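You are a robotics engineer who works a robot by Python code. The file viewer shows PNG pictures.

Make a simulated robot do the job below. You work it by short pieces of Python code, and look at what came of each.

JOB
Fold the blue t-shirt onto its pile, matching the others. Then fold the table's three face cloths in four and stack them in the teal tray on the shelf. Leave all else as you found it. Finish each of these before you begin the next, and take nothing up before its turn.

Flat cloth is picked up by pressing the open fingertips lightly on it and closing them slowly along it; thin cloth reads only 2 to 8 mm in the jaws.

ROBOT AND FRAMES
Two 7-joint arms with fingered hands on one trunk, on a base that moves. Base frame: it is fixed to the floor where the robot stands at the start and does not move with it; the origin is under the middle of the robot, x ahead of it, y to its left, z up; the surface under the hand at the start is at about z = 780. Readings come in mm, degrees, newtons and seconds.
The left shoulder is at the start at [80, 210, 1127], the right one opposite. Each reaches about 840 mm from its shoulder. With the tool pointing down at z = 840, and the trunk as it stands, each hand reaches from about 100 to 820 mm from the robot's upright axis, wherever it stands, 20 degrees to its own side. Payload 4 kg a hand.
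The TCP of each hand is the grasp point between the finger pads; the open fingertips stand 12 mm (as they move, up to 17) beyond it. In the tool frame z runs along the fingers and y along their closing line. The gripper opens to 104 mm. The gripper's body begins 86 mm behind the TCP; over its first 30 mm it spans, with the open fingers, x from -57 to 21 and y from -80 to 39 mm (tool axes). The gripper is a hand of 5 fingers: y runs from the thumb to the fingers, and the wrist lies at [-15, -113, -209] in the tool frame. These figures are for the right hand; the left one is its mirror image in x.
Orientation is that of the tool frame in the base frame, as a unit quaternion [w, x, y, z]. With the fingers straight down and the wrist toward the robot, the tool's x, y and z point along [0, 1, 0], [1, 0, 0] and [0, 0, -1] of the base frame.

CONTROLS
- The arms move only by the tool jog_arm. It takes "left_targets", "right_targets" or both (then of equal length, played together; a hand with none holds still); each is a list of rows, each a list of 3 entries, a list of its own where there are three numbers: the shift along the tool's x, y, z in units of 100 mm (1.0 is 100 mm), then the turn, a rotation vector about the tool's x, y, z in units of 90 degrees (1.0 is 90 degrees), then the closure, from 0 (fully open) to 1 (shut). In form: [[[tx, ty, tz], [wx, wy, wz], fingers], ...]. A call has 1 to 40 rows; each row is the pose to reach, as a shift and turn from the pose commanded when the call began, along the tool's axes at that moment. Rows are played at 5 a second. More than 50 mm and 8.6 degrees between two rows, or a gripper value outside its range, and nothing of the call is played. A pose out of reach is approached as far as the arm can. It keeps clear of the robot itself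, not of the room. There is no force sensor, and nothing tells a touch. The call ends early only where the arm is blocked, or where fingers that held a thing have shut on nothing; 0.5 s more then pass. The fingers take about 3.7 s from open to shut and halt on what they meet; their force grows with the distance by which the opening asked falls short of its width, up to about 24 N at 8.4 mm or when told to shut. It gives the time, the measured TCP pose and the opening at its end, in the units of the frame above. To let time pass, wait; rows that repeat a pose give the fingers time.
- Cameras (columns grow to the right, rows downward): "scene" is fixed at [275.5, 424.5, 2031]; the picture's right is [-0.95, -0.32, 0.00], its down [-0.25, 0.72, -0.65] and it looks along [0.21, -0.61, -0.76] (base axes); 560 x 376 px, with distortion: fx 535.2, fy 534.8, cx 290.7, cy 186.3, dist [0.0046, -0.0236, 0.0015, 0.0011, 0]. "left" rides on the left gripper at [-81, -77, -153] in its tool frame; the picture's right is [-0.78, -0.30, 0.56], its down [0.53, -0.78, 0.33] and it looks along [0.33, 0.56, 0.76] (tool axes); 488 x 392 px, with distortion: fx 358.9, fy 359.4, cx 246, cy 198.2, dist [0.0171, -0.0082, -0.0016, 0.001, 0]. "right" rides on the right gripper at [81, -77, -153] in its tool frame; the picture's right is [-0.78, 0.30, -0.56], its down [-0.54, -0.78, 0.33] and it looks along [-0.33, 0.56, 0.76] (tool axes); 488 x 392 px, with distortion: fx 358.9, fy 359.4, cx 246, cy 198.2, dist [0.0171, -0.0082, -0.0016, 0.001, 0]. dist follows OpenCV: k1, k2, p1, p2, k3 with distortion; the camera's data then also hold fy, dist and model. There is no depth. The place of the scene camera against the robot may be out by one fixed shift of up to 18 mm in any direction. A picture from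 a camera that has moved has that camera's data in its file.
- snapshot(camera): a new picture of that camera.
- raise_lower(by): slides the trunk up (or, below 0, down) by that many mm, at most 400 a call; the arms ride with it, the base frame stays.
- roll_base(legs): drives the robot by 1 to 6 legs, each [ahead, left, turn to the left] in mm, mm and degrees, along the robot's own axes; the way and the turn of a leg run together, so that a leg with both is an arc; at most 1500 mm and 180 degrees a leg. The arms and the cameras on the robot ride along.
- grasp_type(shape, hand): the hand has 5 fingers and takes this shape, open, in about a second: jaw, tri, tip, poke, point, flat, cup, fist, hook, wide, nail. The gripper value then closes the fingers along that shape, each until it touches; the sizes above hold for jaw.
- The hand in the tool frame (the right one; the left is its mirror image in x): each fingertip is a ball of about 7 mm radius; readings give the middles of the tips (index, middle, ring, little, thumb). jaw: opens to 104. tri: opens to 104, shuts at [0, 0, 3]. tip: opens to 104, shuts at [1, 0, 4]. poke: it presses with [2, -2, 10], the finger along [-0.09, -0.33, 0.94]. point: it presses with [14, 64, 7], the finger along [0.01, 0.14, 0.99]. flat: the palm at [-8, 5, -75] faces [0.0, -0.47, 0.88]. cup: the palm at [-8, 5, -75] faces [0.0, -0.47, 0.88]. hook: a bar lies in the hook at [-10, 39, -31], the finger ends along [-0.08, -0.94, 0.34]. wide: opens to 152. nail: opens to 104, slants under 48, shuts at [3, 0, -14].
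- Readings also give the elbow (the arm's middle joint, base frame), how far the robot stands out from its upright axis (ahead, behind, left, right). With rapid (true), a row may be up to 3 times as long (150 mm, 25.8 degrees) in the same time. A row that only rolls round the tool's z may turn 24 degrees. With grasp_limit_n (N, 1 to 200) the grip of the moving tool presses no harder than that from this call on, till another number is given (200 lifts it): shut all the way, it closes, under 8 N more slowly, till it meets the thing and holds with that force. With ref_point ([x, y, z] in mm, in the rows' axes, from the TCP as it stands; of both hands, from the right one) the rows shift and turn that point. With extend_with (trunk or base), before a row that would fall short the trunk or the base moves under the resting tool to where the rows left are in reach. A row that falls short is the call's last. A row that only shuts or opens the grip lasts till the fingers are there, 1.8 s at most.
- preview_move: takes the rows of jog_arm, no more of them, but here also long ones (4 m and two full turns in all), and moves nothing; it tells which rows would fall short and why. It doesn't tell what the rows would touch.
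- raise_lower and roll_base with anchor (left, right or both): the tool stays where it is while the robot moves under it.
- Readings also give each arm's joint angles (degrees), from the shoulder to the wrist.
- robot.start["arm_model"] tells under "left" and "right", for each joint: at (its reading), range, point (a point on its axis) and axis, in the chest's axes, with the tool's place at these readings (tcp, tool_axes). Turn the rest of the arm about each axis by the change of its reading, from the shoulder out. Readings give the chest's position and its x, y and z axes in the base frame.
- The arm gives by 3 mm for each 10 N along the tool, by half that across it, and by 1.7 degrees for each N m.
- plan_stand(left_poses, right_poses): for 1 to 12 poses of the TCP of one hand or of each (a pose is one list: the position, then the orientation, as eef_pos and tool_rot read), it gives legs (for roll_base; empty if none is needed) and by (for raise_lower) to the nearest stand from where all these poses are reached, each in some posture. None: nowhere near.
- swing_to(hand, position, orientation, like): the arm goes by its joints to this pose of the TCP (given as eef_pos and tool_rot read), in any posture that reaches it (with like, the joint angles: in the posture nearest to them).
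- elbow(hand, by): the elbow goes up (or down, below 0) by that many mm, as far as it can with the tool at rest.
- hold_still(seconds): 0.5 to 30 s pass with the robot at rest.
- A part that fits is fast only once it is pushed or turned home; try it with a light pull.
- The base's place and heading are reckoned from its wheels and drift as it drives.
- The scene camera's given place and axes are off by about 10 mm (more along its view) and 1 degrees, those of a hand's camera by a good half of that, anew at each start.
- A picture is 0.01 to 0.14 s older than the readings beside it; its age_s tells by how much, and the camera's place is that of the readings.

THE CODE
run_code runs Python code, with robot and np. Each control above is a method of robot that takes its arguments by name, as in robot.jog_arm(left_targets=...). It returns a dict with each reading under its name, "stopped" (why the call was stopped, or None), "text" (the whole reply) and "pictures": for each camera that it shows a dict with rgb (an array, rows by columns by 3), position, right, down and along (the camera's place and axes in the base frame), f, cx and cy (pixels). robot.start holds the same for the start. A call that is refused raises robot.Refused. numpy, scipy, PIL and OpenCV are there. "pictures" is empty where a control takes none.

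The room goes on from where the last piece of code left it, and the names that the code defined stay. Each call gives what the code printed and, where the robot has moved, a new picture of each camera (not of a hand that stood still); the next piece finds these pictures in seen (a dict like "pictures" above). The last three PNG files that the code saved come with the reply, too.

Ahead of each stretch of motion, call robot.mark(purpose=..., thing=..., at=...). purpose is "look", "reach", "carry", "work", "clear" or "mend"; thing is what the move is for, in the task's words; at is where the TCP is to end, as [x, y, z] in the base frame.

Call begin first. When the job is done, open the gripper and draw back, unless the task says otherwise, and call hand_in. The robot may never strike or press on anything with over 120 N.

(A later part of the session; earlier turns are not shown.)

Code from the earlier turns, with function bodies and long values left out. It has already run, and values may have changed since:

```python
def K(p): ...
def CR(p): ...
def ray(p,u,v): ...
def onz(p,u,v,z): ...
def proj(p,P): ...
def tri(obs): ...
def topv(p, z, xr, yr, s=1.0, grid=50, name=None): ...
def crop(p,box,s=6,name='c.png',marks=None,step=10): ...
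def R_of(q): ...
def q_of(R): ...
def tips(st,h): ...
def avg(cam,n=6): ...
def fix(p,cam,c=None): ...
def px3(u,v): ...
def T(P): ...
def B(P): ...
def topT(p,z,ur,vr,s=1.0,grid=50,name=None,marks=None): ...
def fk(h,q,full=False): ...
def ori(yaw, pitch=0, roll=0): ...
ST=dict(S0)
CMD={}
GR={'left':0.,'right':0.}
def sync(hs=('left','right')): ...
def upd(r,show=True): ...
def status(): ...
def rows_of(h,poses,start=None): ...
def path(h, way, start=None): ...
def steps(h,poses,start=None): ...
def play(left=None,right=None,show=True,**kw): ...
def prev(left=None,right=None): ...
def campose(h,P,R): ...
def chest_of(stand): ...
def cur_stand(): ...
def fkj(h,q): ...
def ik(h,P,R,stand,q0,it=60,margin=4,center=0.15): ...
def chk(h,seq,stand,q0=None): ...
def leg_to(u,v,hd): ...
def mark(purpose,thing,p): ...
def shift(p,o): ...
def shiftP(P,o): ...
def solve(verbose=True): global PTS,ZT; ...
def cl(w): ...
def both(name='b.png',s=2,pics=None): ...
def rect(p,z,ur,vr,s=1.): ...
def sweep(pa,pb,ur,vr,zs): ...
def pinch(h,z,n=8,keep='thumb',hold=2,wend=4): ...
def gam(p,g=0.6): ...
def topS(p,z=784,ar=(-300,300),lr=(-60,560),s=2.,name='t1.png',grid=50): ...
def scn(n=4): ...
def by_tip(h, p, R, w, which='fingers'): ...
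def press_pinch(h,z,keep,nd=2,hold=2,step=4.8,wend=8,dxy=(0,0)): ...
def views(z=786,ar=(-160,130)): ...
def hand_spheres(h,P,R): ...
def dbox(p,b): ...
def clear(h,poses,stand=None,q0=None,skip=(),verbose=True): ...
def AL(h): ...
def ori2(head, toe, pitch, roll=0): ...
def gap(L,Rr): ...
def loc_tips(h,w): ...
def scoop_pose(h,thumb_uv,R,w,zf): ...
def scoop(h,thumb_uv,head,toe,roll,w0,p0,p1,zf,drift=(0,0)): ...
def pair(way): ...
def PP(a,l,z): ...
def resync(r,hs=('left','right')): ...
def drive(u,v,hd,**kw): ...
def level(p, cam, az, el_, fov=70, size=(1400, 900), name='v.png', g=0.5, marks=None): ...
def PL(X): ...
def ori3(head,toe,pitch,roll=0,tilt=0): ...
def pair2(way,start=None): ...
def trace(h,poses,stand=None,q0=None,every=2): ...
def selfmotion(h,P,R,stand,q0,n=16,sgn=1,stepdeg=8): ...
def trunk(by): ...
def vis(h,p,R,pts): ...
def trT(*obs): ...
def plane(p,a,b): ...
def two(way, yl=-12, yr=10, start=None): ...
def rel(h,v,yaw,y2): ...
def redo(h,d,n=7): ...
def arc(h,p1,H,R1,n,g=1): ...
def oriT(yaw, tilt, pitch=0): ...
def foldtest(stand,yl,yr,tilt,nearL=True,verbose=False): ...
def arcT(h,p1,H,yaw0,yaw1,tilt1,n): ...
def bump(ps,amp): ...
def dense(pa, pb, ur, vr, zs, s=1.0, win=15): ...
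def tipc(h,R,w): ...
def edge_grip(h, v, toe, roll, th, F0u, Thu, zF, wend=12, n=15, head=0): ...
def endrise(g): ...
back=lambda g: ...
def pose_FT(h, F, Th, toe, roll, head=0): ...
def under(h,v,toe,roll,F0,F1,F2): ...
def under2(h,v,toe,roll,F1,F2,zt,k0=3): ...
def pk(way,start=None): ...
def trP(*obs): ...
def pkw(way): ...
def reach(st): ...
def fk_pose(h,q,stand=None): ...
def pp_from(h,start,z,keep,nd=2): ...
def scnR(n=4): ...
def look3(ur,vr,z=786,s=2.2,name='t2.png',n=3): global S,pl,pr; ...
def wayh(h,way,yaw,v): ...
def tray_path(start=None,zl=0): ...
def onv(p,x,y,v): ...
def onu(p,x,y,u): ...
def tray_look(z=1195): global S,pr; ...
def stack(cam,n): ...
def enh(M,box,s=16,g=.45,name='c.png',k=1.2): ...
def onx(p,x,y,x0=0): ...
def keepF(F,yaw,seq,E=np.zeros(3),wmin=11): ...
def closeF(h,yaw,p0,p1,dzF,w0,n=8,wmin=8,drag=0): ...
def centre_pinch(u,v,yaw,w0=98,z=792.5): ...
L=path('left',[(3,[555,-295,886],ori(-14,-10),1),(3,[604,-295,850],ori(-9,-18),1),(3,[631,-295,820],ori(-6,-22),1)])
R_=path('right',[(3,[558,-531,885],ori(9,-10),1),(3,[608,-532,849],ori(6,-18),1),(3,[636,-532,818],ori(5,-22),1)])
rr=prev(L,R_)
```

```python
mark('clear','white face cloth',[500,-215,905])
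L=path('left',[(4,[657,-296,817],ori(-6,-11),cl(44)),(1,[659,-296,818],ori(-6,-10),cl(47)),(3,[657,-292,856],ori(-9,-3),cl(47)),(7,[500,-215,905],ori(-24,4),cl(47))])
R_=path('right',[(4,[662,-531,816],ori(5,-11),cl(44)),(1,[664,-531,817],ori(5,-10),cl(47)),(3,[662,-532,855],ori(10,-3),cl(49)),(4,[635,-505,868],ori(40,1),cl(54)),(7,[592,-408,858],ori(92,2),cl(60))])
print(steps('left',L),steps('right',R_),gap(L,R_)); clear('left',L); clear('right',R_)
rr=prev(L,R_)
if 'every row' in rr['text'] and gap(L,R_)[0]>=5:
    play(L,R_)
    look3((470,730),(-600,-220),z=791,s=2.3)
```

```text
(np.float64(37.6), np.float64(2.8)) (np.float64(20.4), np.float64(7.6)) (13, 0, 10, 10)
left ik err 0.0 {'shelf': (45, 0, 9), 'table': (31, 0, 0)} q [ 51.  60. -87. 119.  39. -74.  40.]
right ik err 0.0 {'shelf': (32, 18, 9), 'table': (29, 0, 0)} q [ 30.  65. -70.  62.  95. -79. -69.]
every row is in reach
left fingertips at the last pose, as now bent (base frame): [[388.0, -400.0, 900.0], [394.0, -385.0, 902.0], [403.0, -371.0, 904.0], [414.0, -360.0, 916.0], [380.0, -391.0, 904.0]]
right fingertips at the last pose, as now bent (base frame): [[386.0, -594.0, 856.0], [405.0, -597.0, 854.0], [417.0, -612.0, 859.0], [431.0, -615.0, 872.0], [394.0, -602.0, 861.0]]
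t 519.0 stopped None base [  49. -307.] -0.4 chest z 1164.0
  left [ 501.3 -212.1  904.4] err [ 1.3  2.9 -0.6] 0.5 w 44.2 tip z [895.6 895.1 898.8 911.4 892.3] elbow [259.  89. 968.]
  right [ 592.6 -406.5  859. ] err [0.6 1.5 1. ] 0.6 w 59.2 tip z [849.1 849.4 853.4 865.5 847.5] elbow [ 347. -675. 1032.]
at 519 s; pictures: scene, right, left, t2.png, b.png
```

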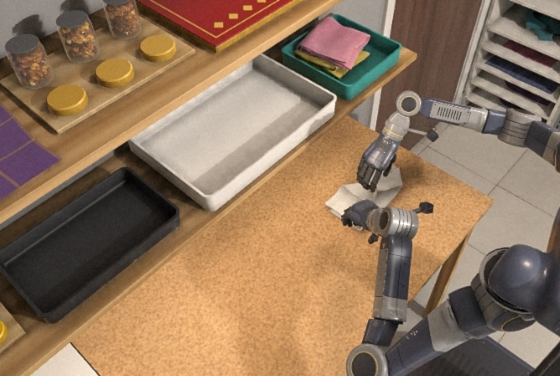

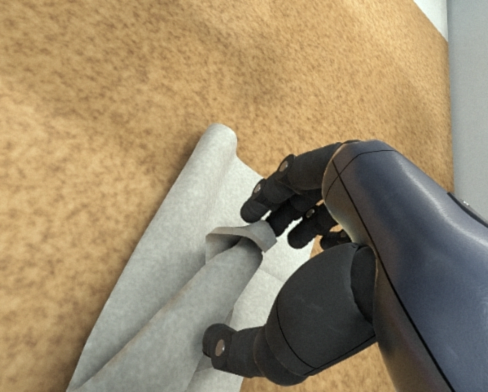

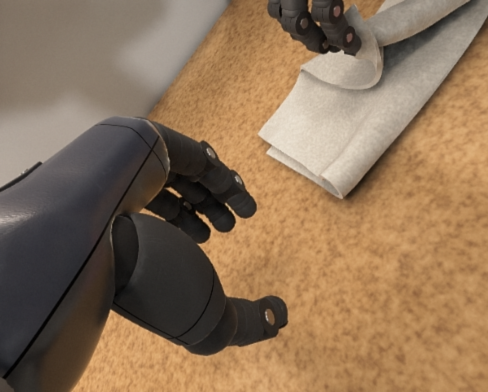

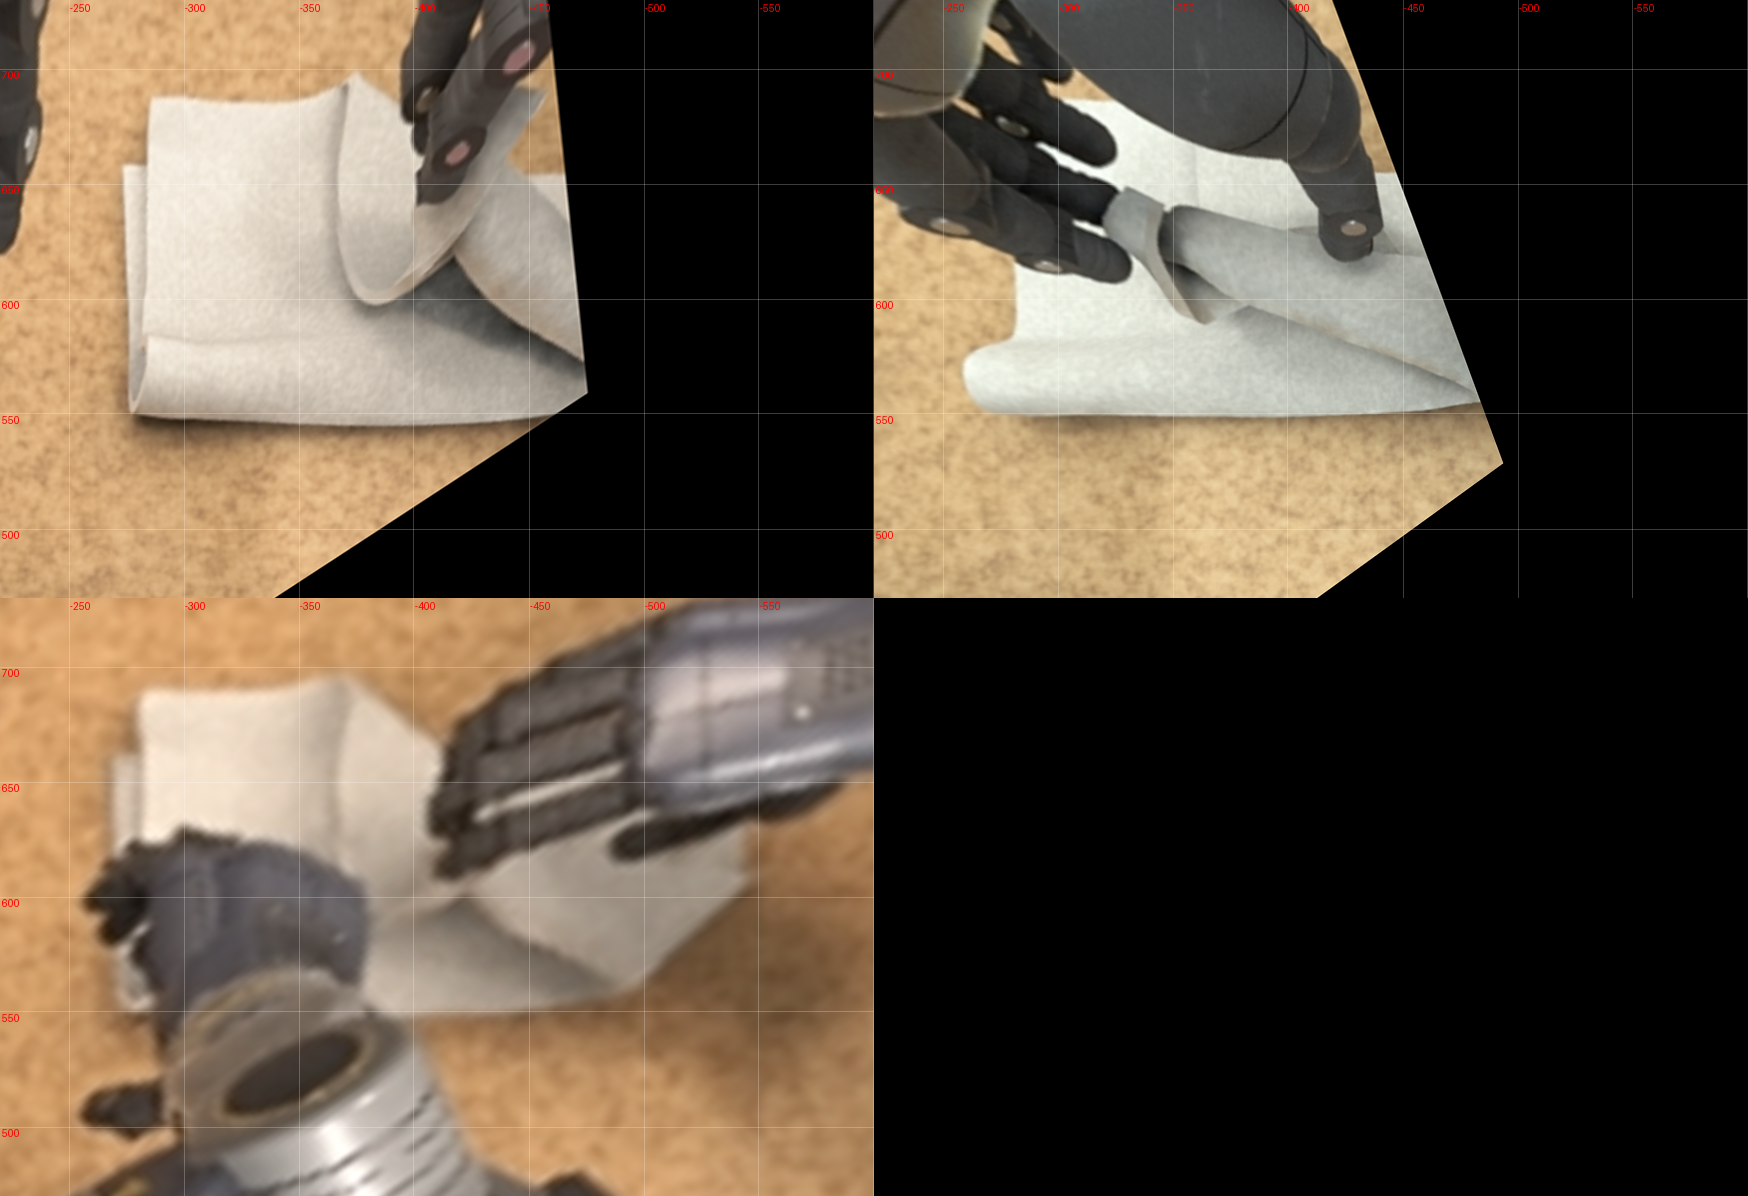

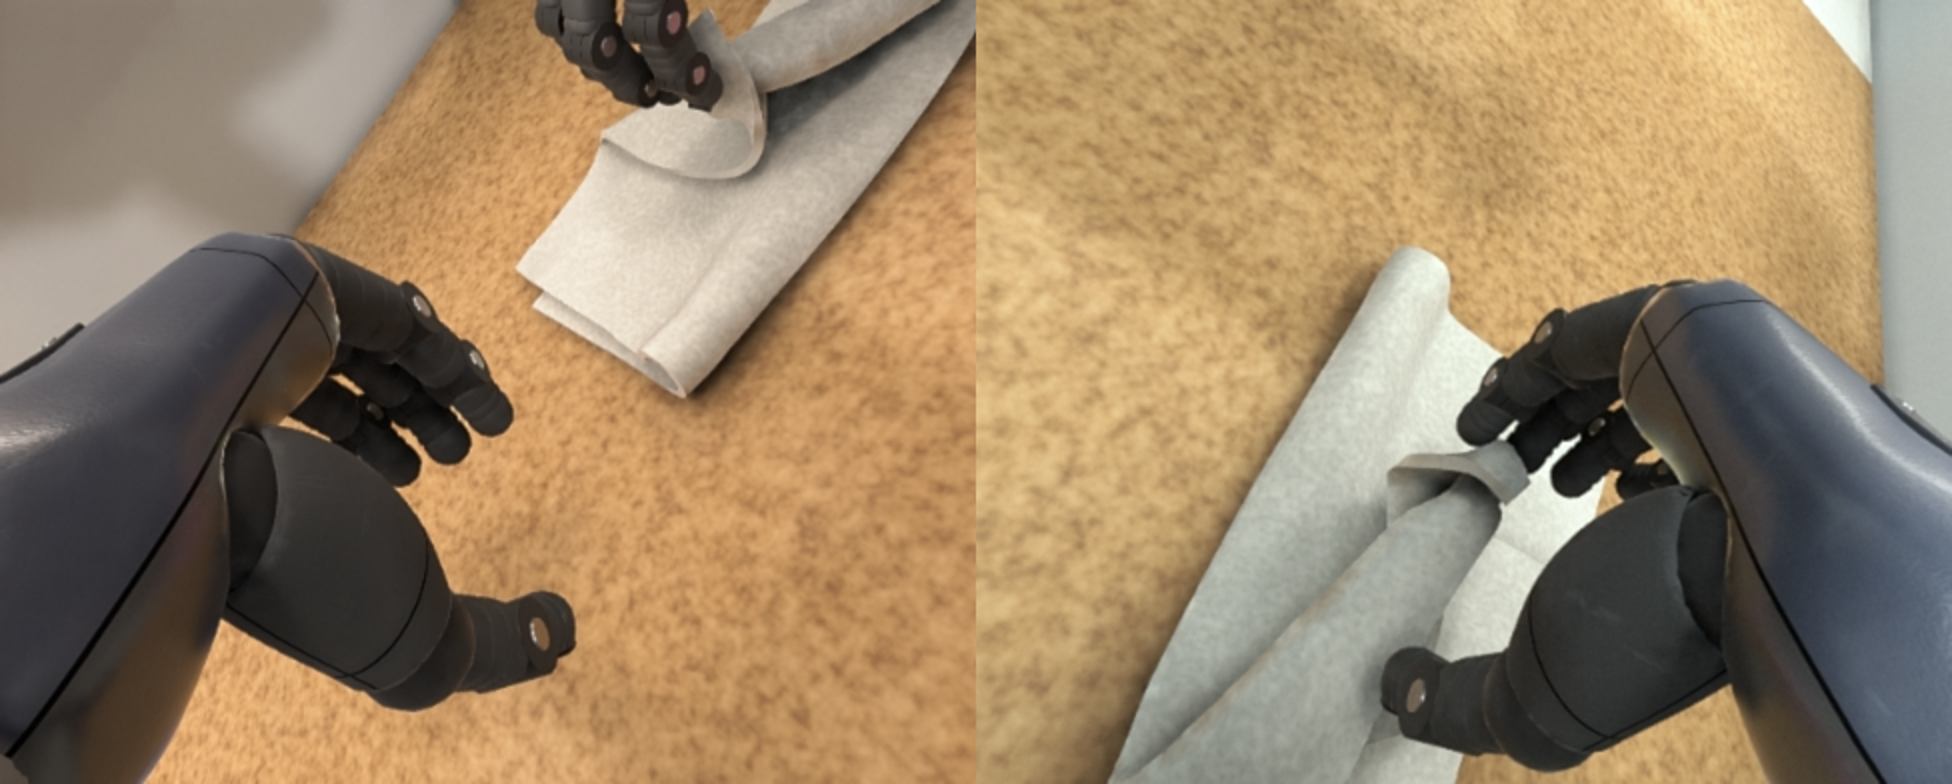

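```python
pr=fix(avg('right',8),'right'); pl=fix(avg('left',8),'left'); S=scnR(12)
crop(gam(pr,.7),(195,185,315,295),10,'d.png')
crop(gam(pl,.8),(260,0,420,110),8,'c.png')
crop(gam(S,1.0),(315,140,420,235),11,'e.png')
print({k:v for k,v in ST.items() if 'right' in k and ('tip' in k or 'open' in k or 'grip' in k)})
```

```text
{'right_fingertips': [[5.8, 37.2, 4.3], [-11.3, 37.5, 4.2], [-27.4, 37.8, 0.4], [-43.3, 39.7, -11.5], [-0.1, -36.5, 3.0]]}
at 519 s; pictures: d.png, c.png, e.png
```

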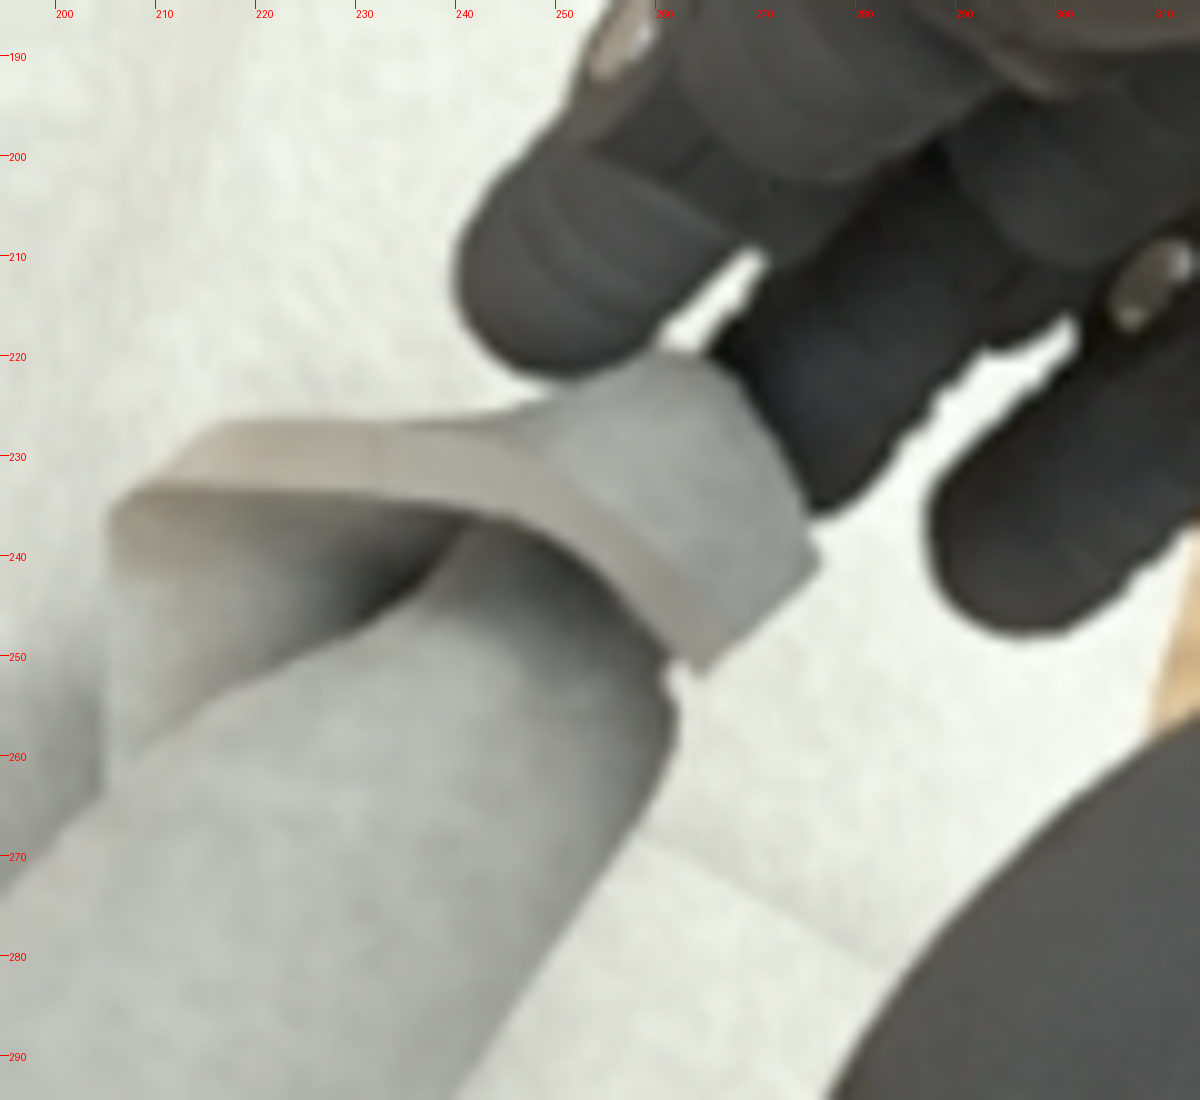

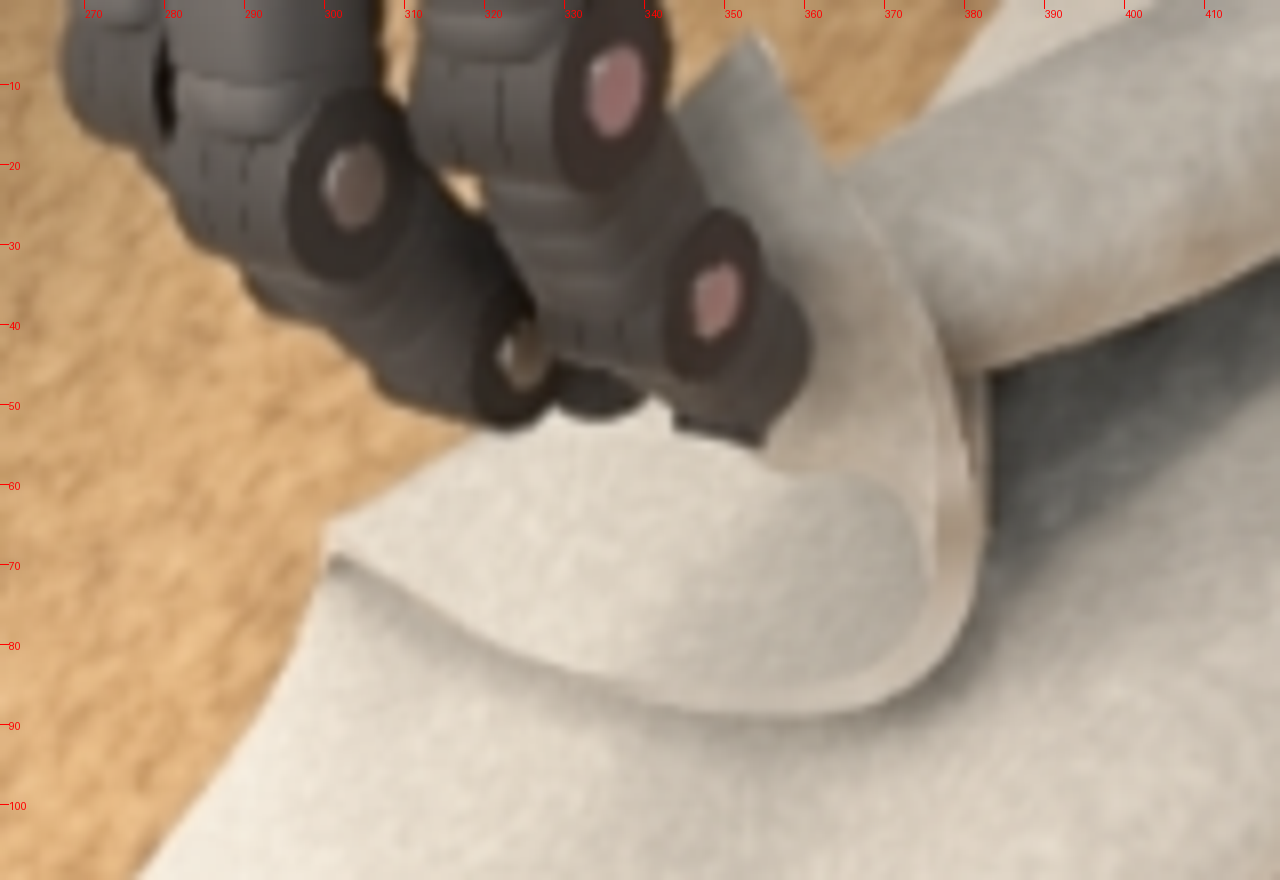

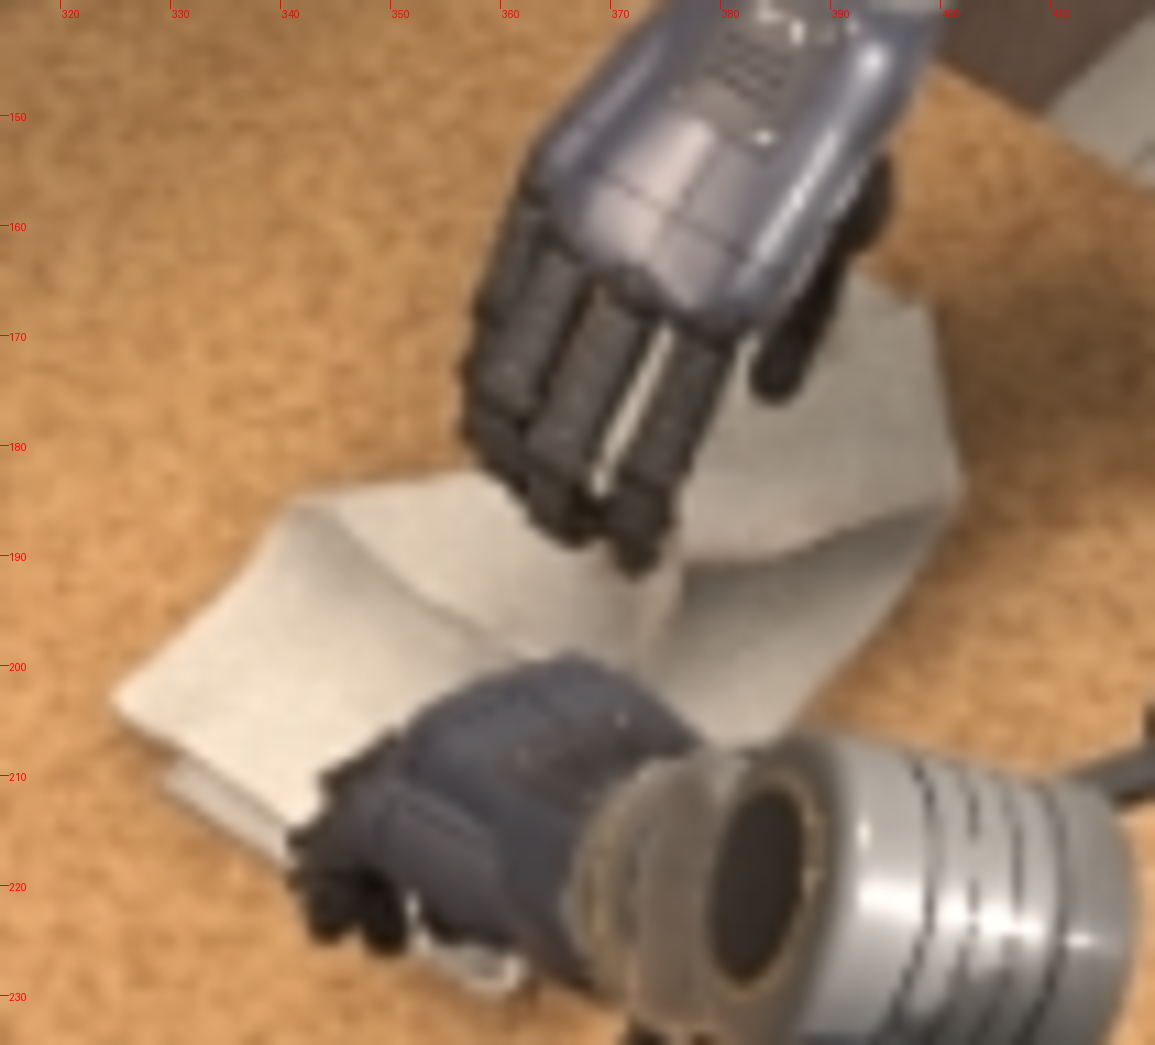

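```python
mark('mend','white face cloth',[640,-531,845])
R_=path('right',[(7,[615,-480,864],ori(45,1),cl(52)),(6,[638,-531,842],ori(8,-2),cl(46))])
L=path('left',[(3,[510,-218,903],ori(-23,3),cl(45)),(10,[665,-294,842],ori(-9,-4),cl(38))])
print(steps('left',L),steps('right',R_),gap(L,R_)); clear('left',L); clear('right',R_)
rr=prev(L,R_)
if 'every row' in rr['text'] and gap(L,R_)[0]>=5:
    play(L,R_)
    look3((470,730),(-600,-220),z=789,s=2.3)
```

```text
(np.float64(26.1), np.float64(1.6)) (np.float64(14.4), np.float64(6.7)) (37, 12, 10, 10)
left ik err 0.0 {'shelf': (55, 12, 9)} q [ 12.  65. -75.  66.  39. -68.  45.]
right ik err 0.0 {'shelf': (36, 0, 9)} q [ 47.  57. -74.  83.  43. -66.  22.]
every row is in reach
left fingertips at the last pose, as now bent (base frame): [[527.0, -544.0, 836.0], [536.0, -529.0, 836.0], [546.0, -515.0, 840.0], [556.0, -504.0, 852.0], [478.0, -507.0, 841.0]]
right fingertips at the last pose, as now bent (base frame): [[424.0, -737.0, 838.0], [420.0, -753.0, 838.0], [416.0, -770.0, 842.0], [415.0, -785.0, 854.0], [351.0, -724.0, 841.0]]
t 522.6 stopped None base [  49. -307.] -0.4 chest z 1163.3
  left [ 666.4 -291.   841.7] err [ 1.4  3.  -0.3] 0.4 w 37.8 tip z [828.6 828.8 832.6 845.2 833.7] elbow [ 381.  -28. 1014.]
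  right [ 637.7 -530.   843. ] err [-0.3  1.   1. ] 0.8 w 46.4 tip z [831.9 830.8 835.2 847.2 833.7] elbow [ 282. -724. 1008.]
at 523 s; pictures: scene, right, left, t2.png, b.png
```

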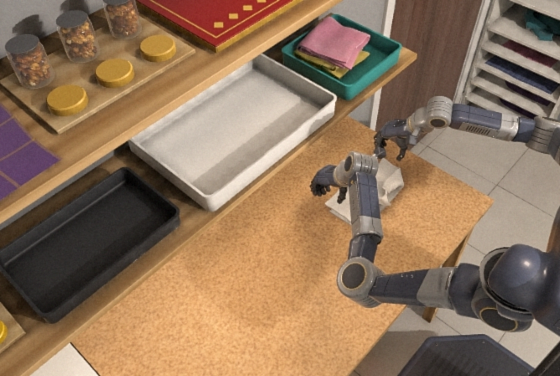

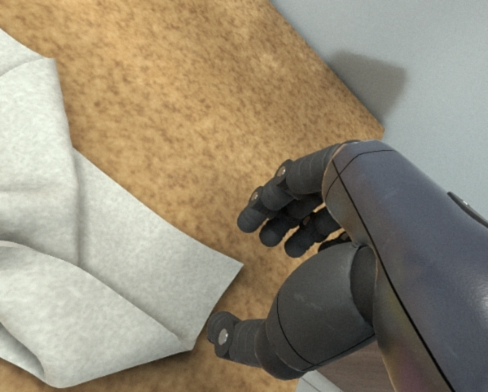

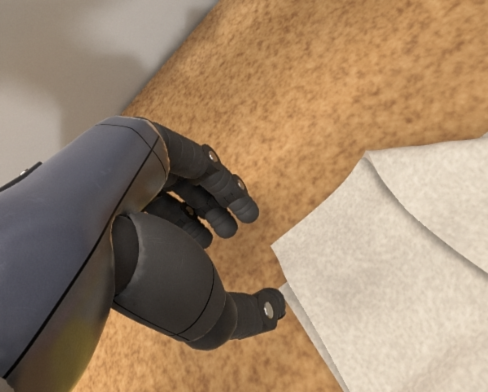

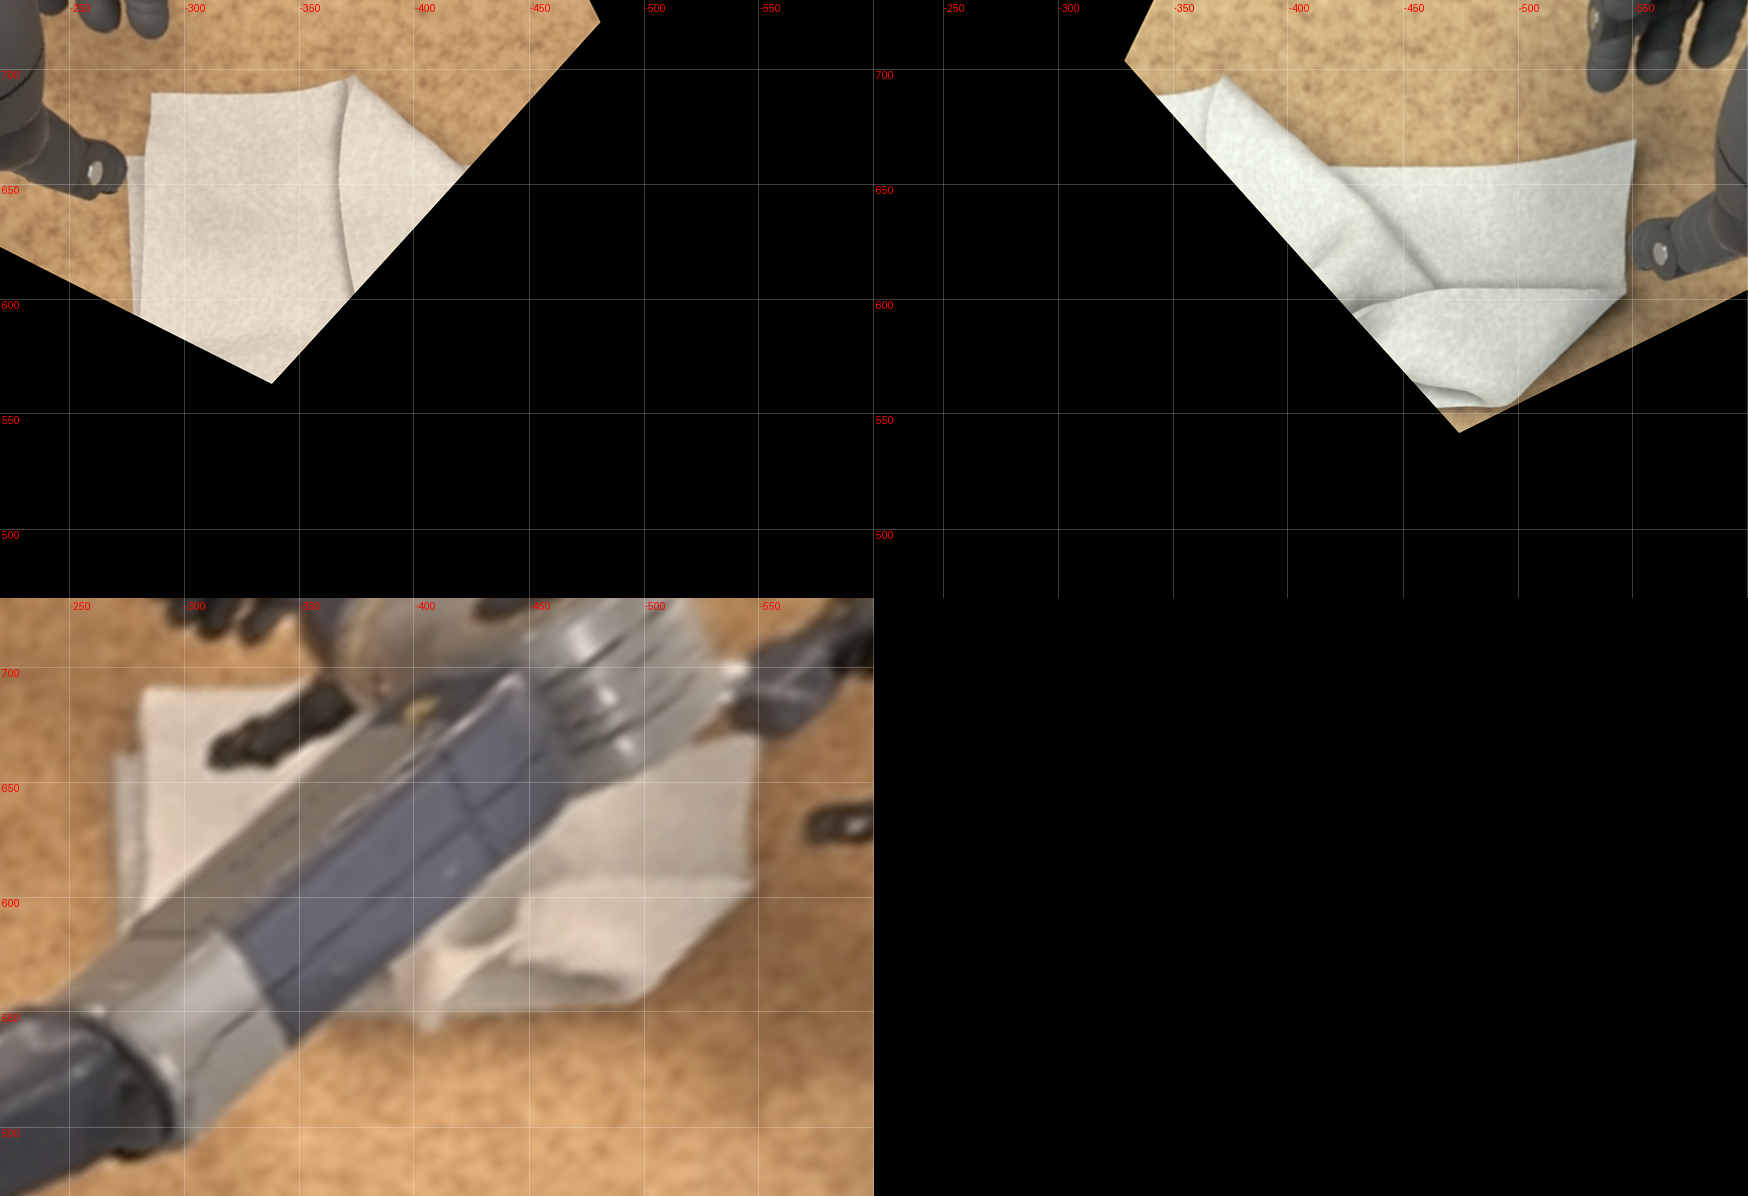

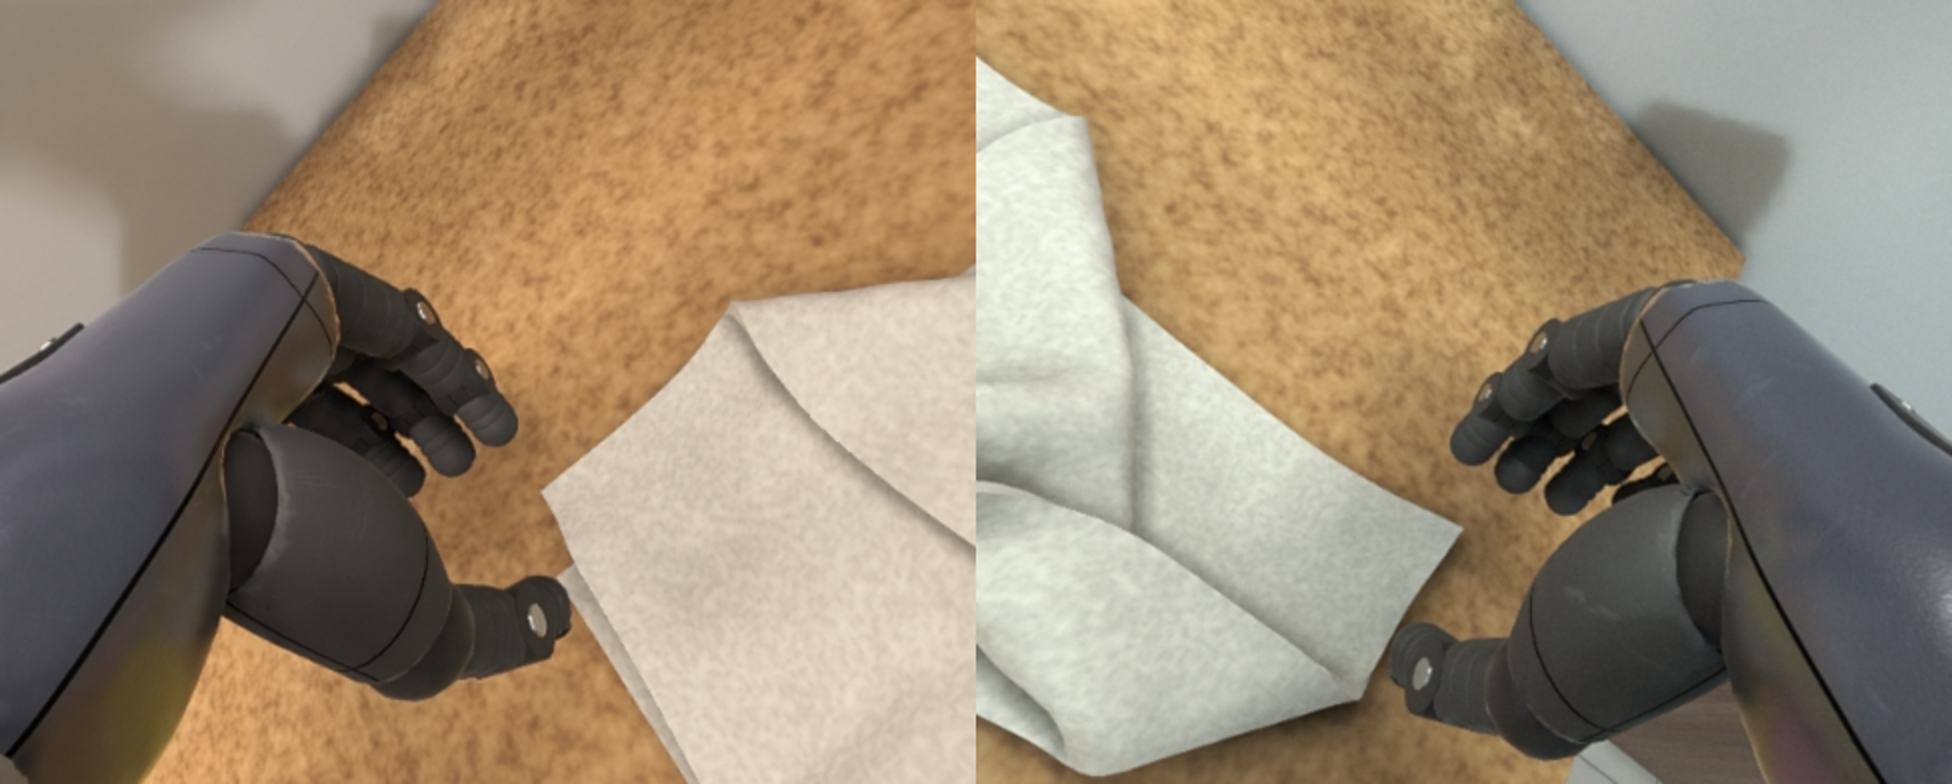

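```python
mark('mend','white face cloth',[520,-470,868])
R_=path('right',[(7,[515,-475,868],ori(22,0),cl(40))])
Lh=[(CMD['left'][0],CMD['left'][1],GR['left'])]
print(steps('right',R_),gap(Lh,R_)); clear('right',R_)
rr=prev(right=R_)
if 'every row' in rr['text'] and gap(Lh,R_)[0]>=5:
    play(right=R_)
    look3((470,730),(-600,-220),z=796,s=2.3)
    crop(gam(pr,.8),(0,40,280,340),5,'d.png',step=20)
```

```text
(np.float64(29.3), np.float64(2.0)) (41, 0, 10, 10)
right ik err 0.0 {} q [ 62.  54. -87. 112.  43. -71.  23.]
every row is in reach
right fingertips at the last pose, as now bent (base frame): [[325.0, -629.0, 865.0], [324.0, -646.0, 865.0], [325.0, -663.0, 869.0], [327.0, -678.0, 881.0], [264.0, -635.0, 865.0]]
t 524.9 stopped None base [  49. -307.] -0.4 chest z 1163.5
  left [ 666.4 -291.   841.7] err [ 1.4  3.  -0.3] 0.4 w 37.8 tip z [828.6 828.8 832.6 845.2 833.7] elbow [ 381.  -29. 1014.]
  right [ 514.4 -474.   868.7] err [-0.6  1.   0.7] 0.4 w 40.4 tip z [858.1 857.8 861.3 873.3 858.4] elbow [ 220. -745.  989.]
at 525 s; pictures: scene, right, t2.png, b.png, d.png
```

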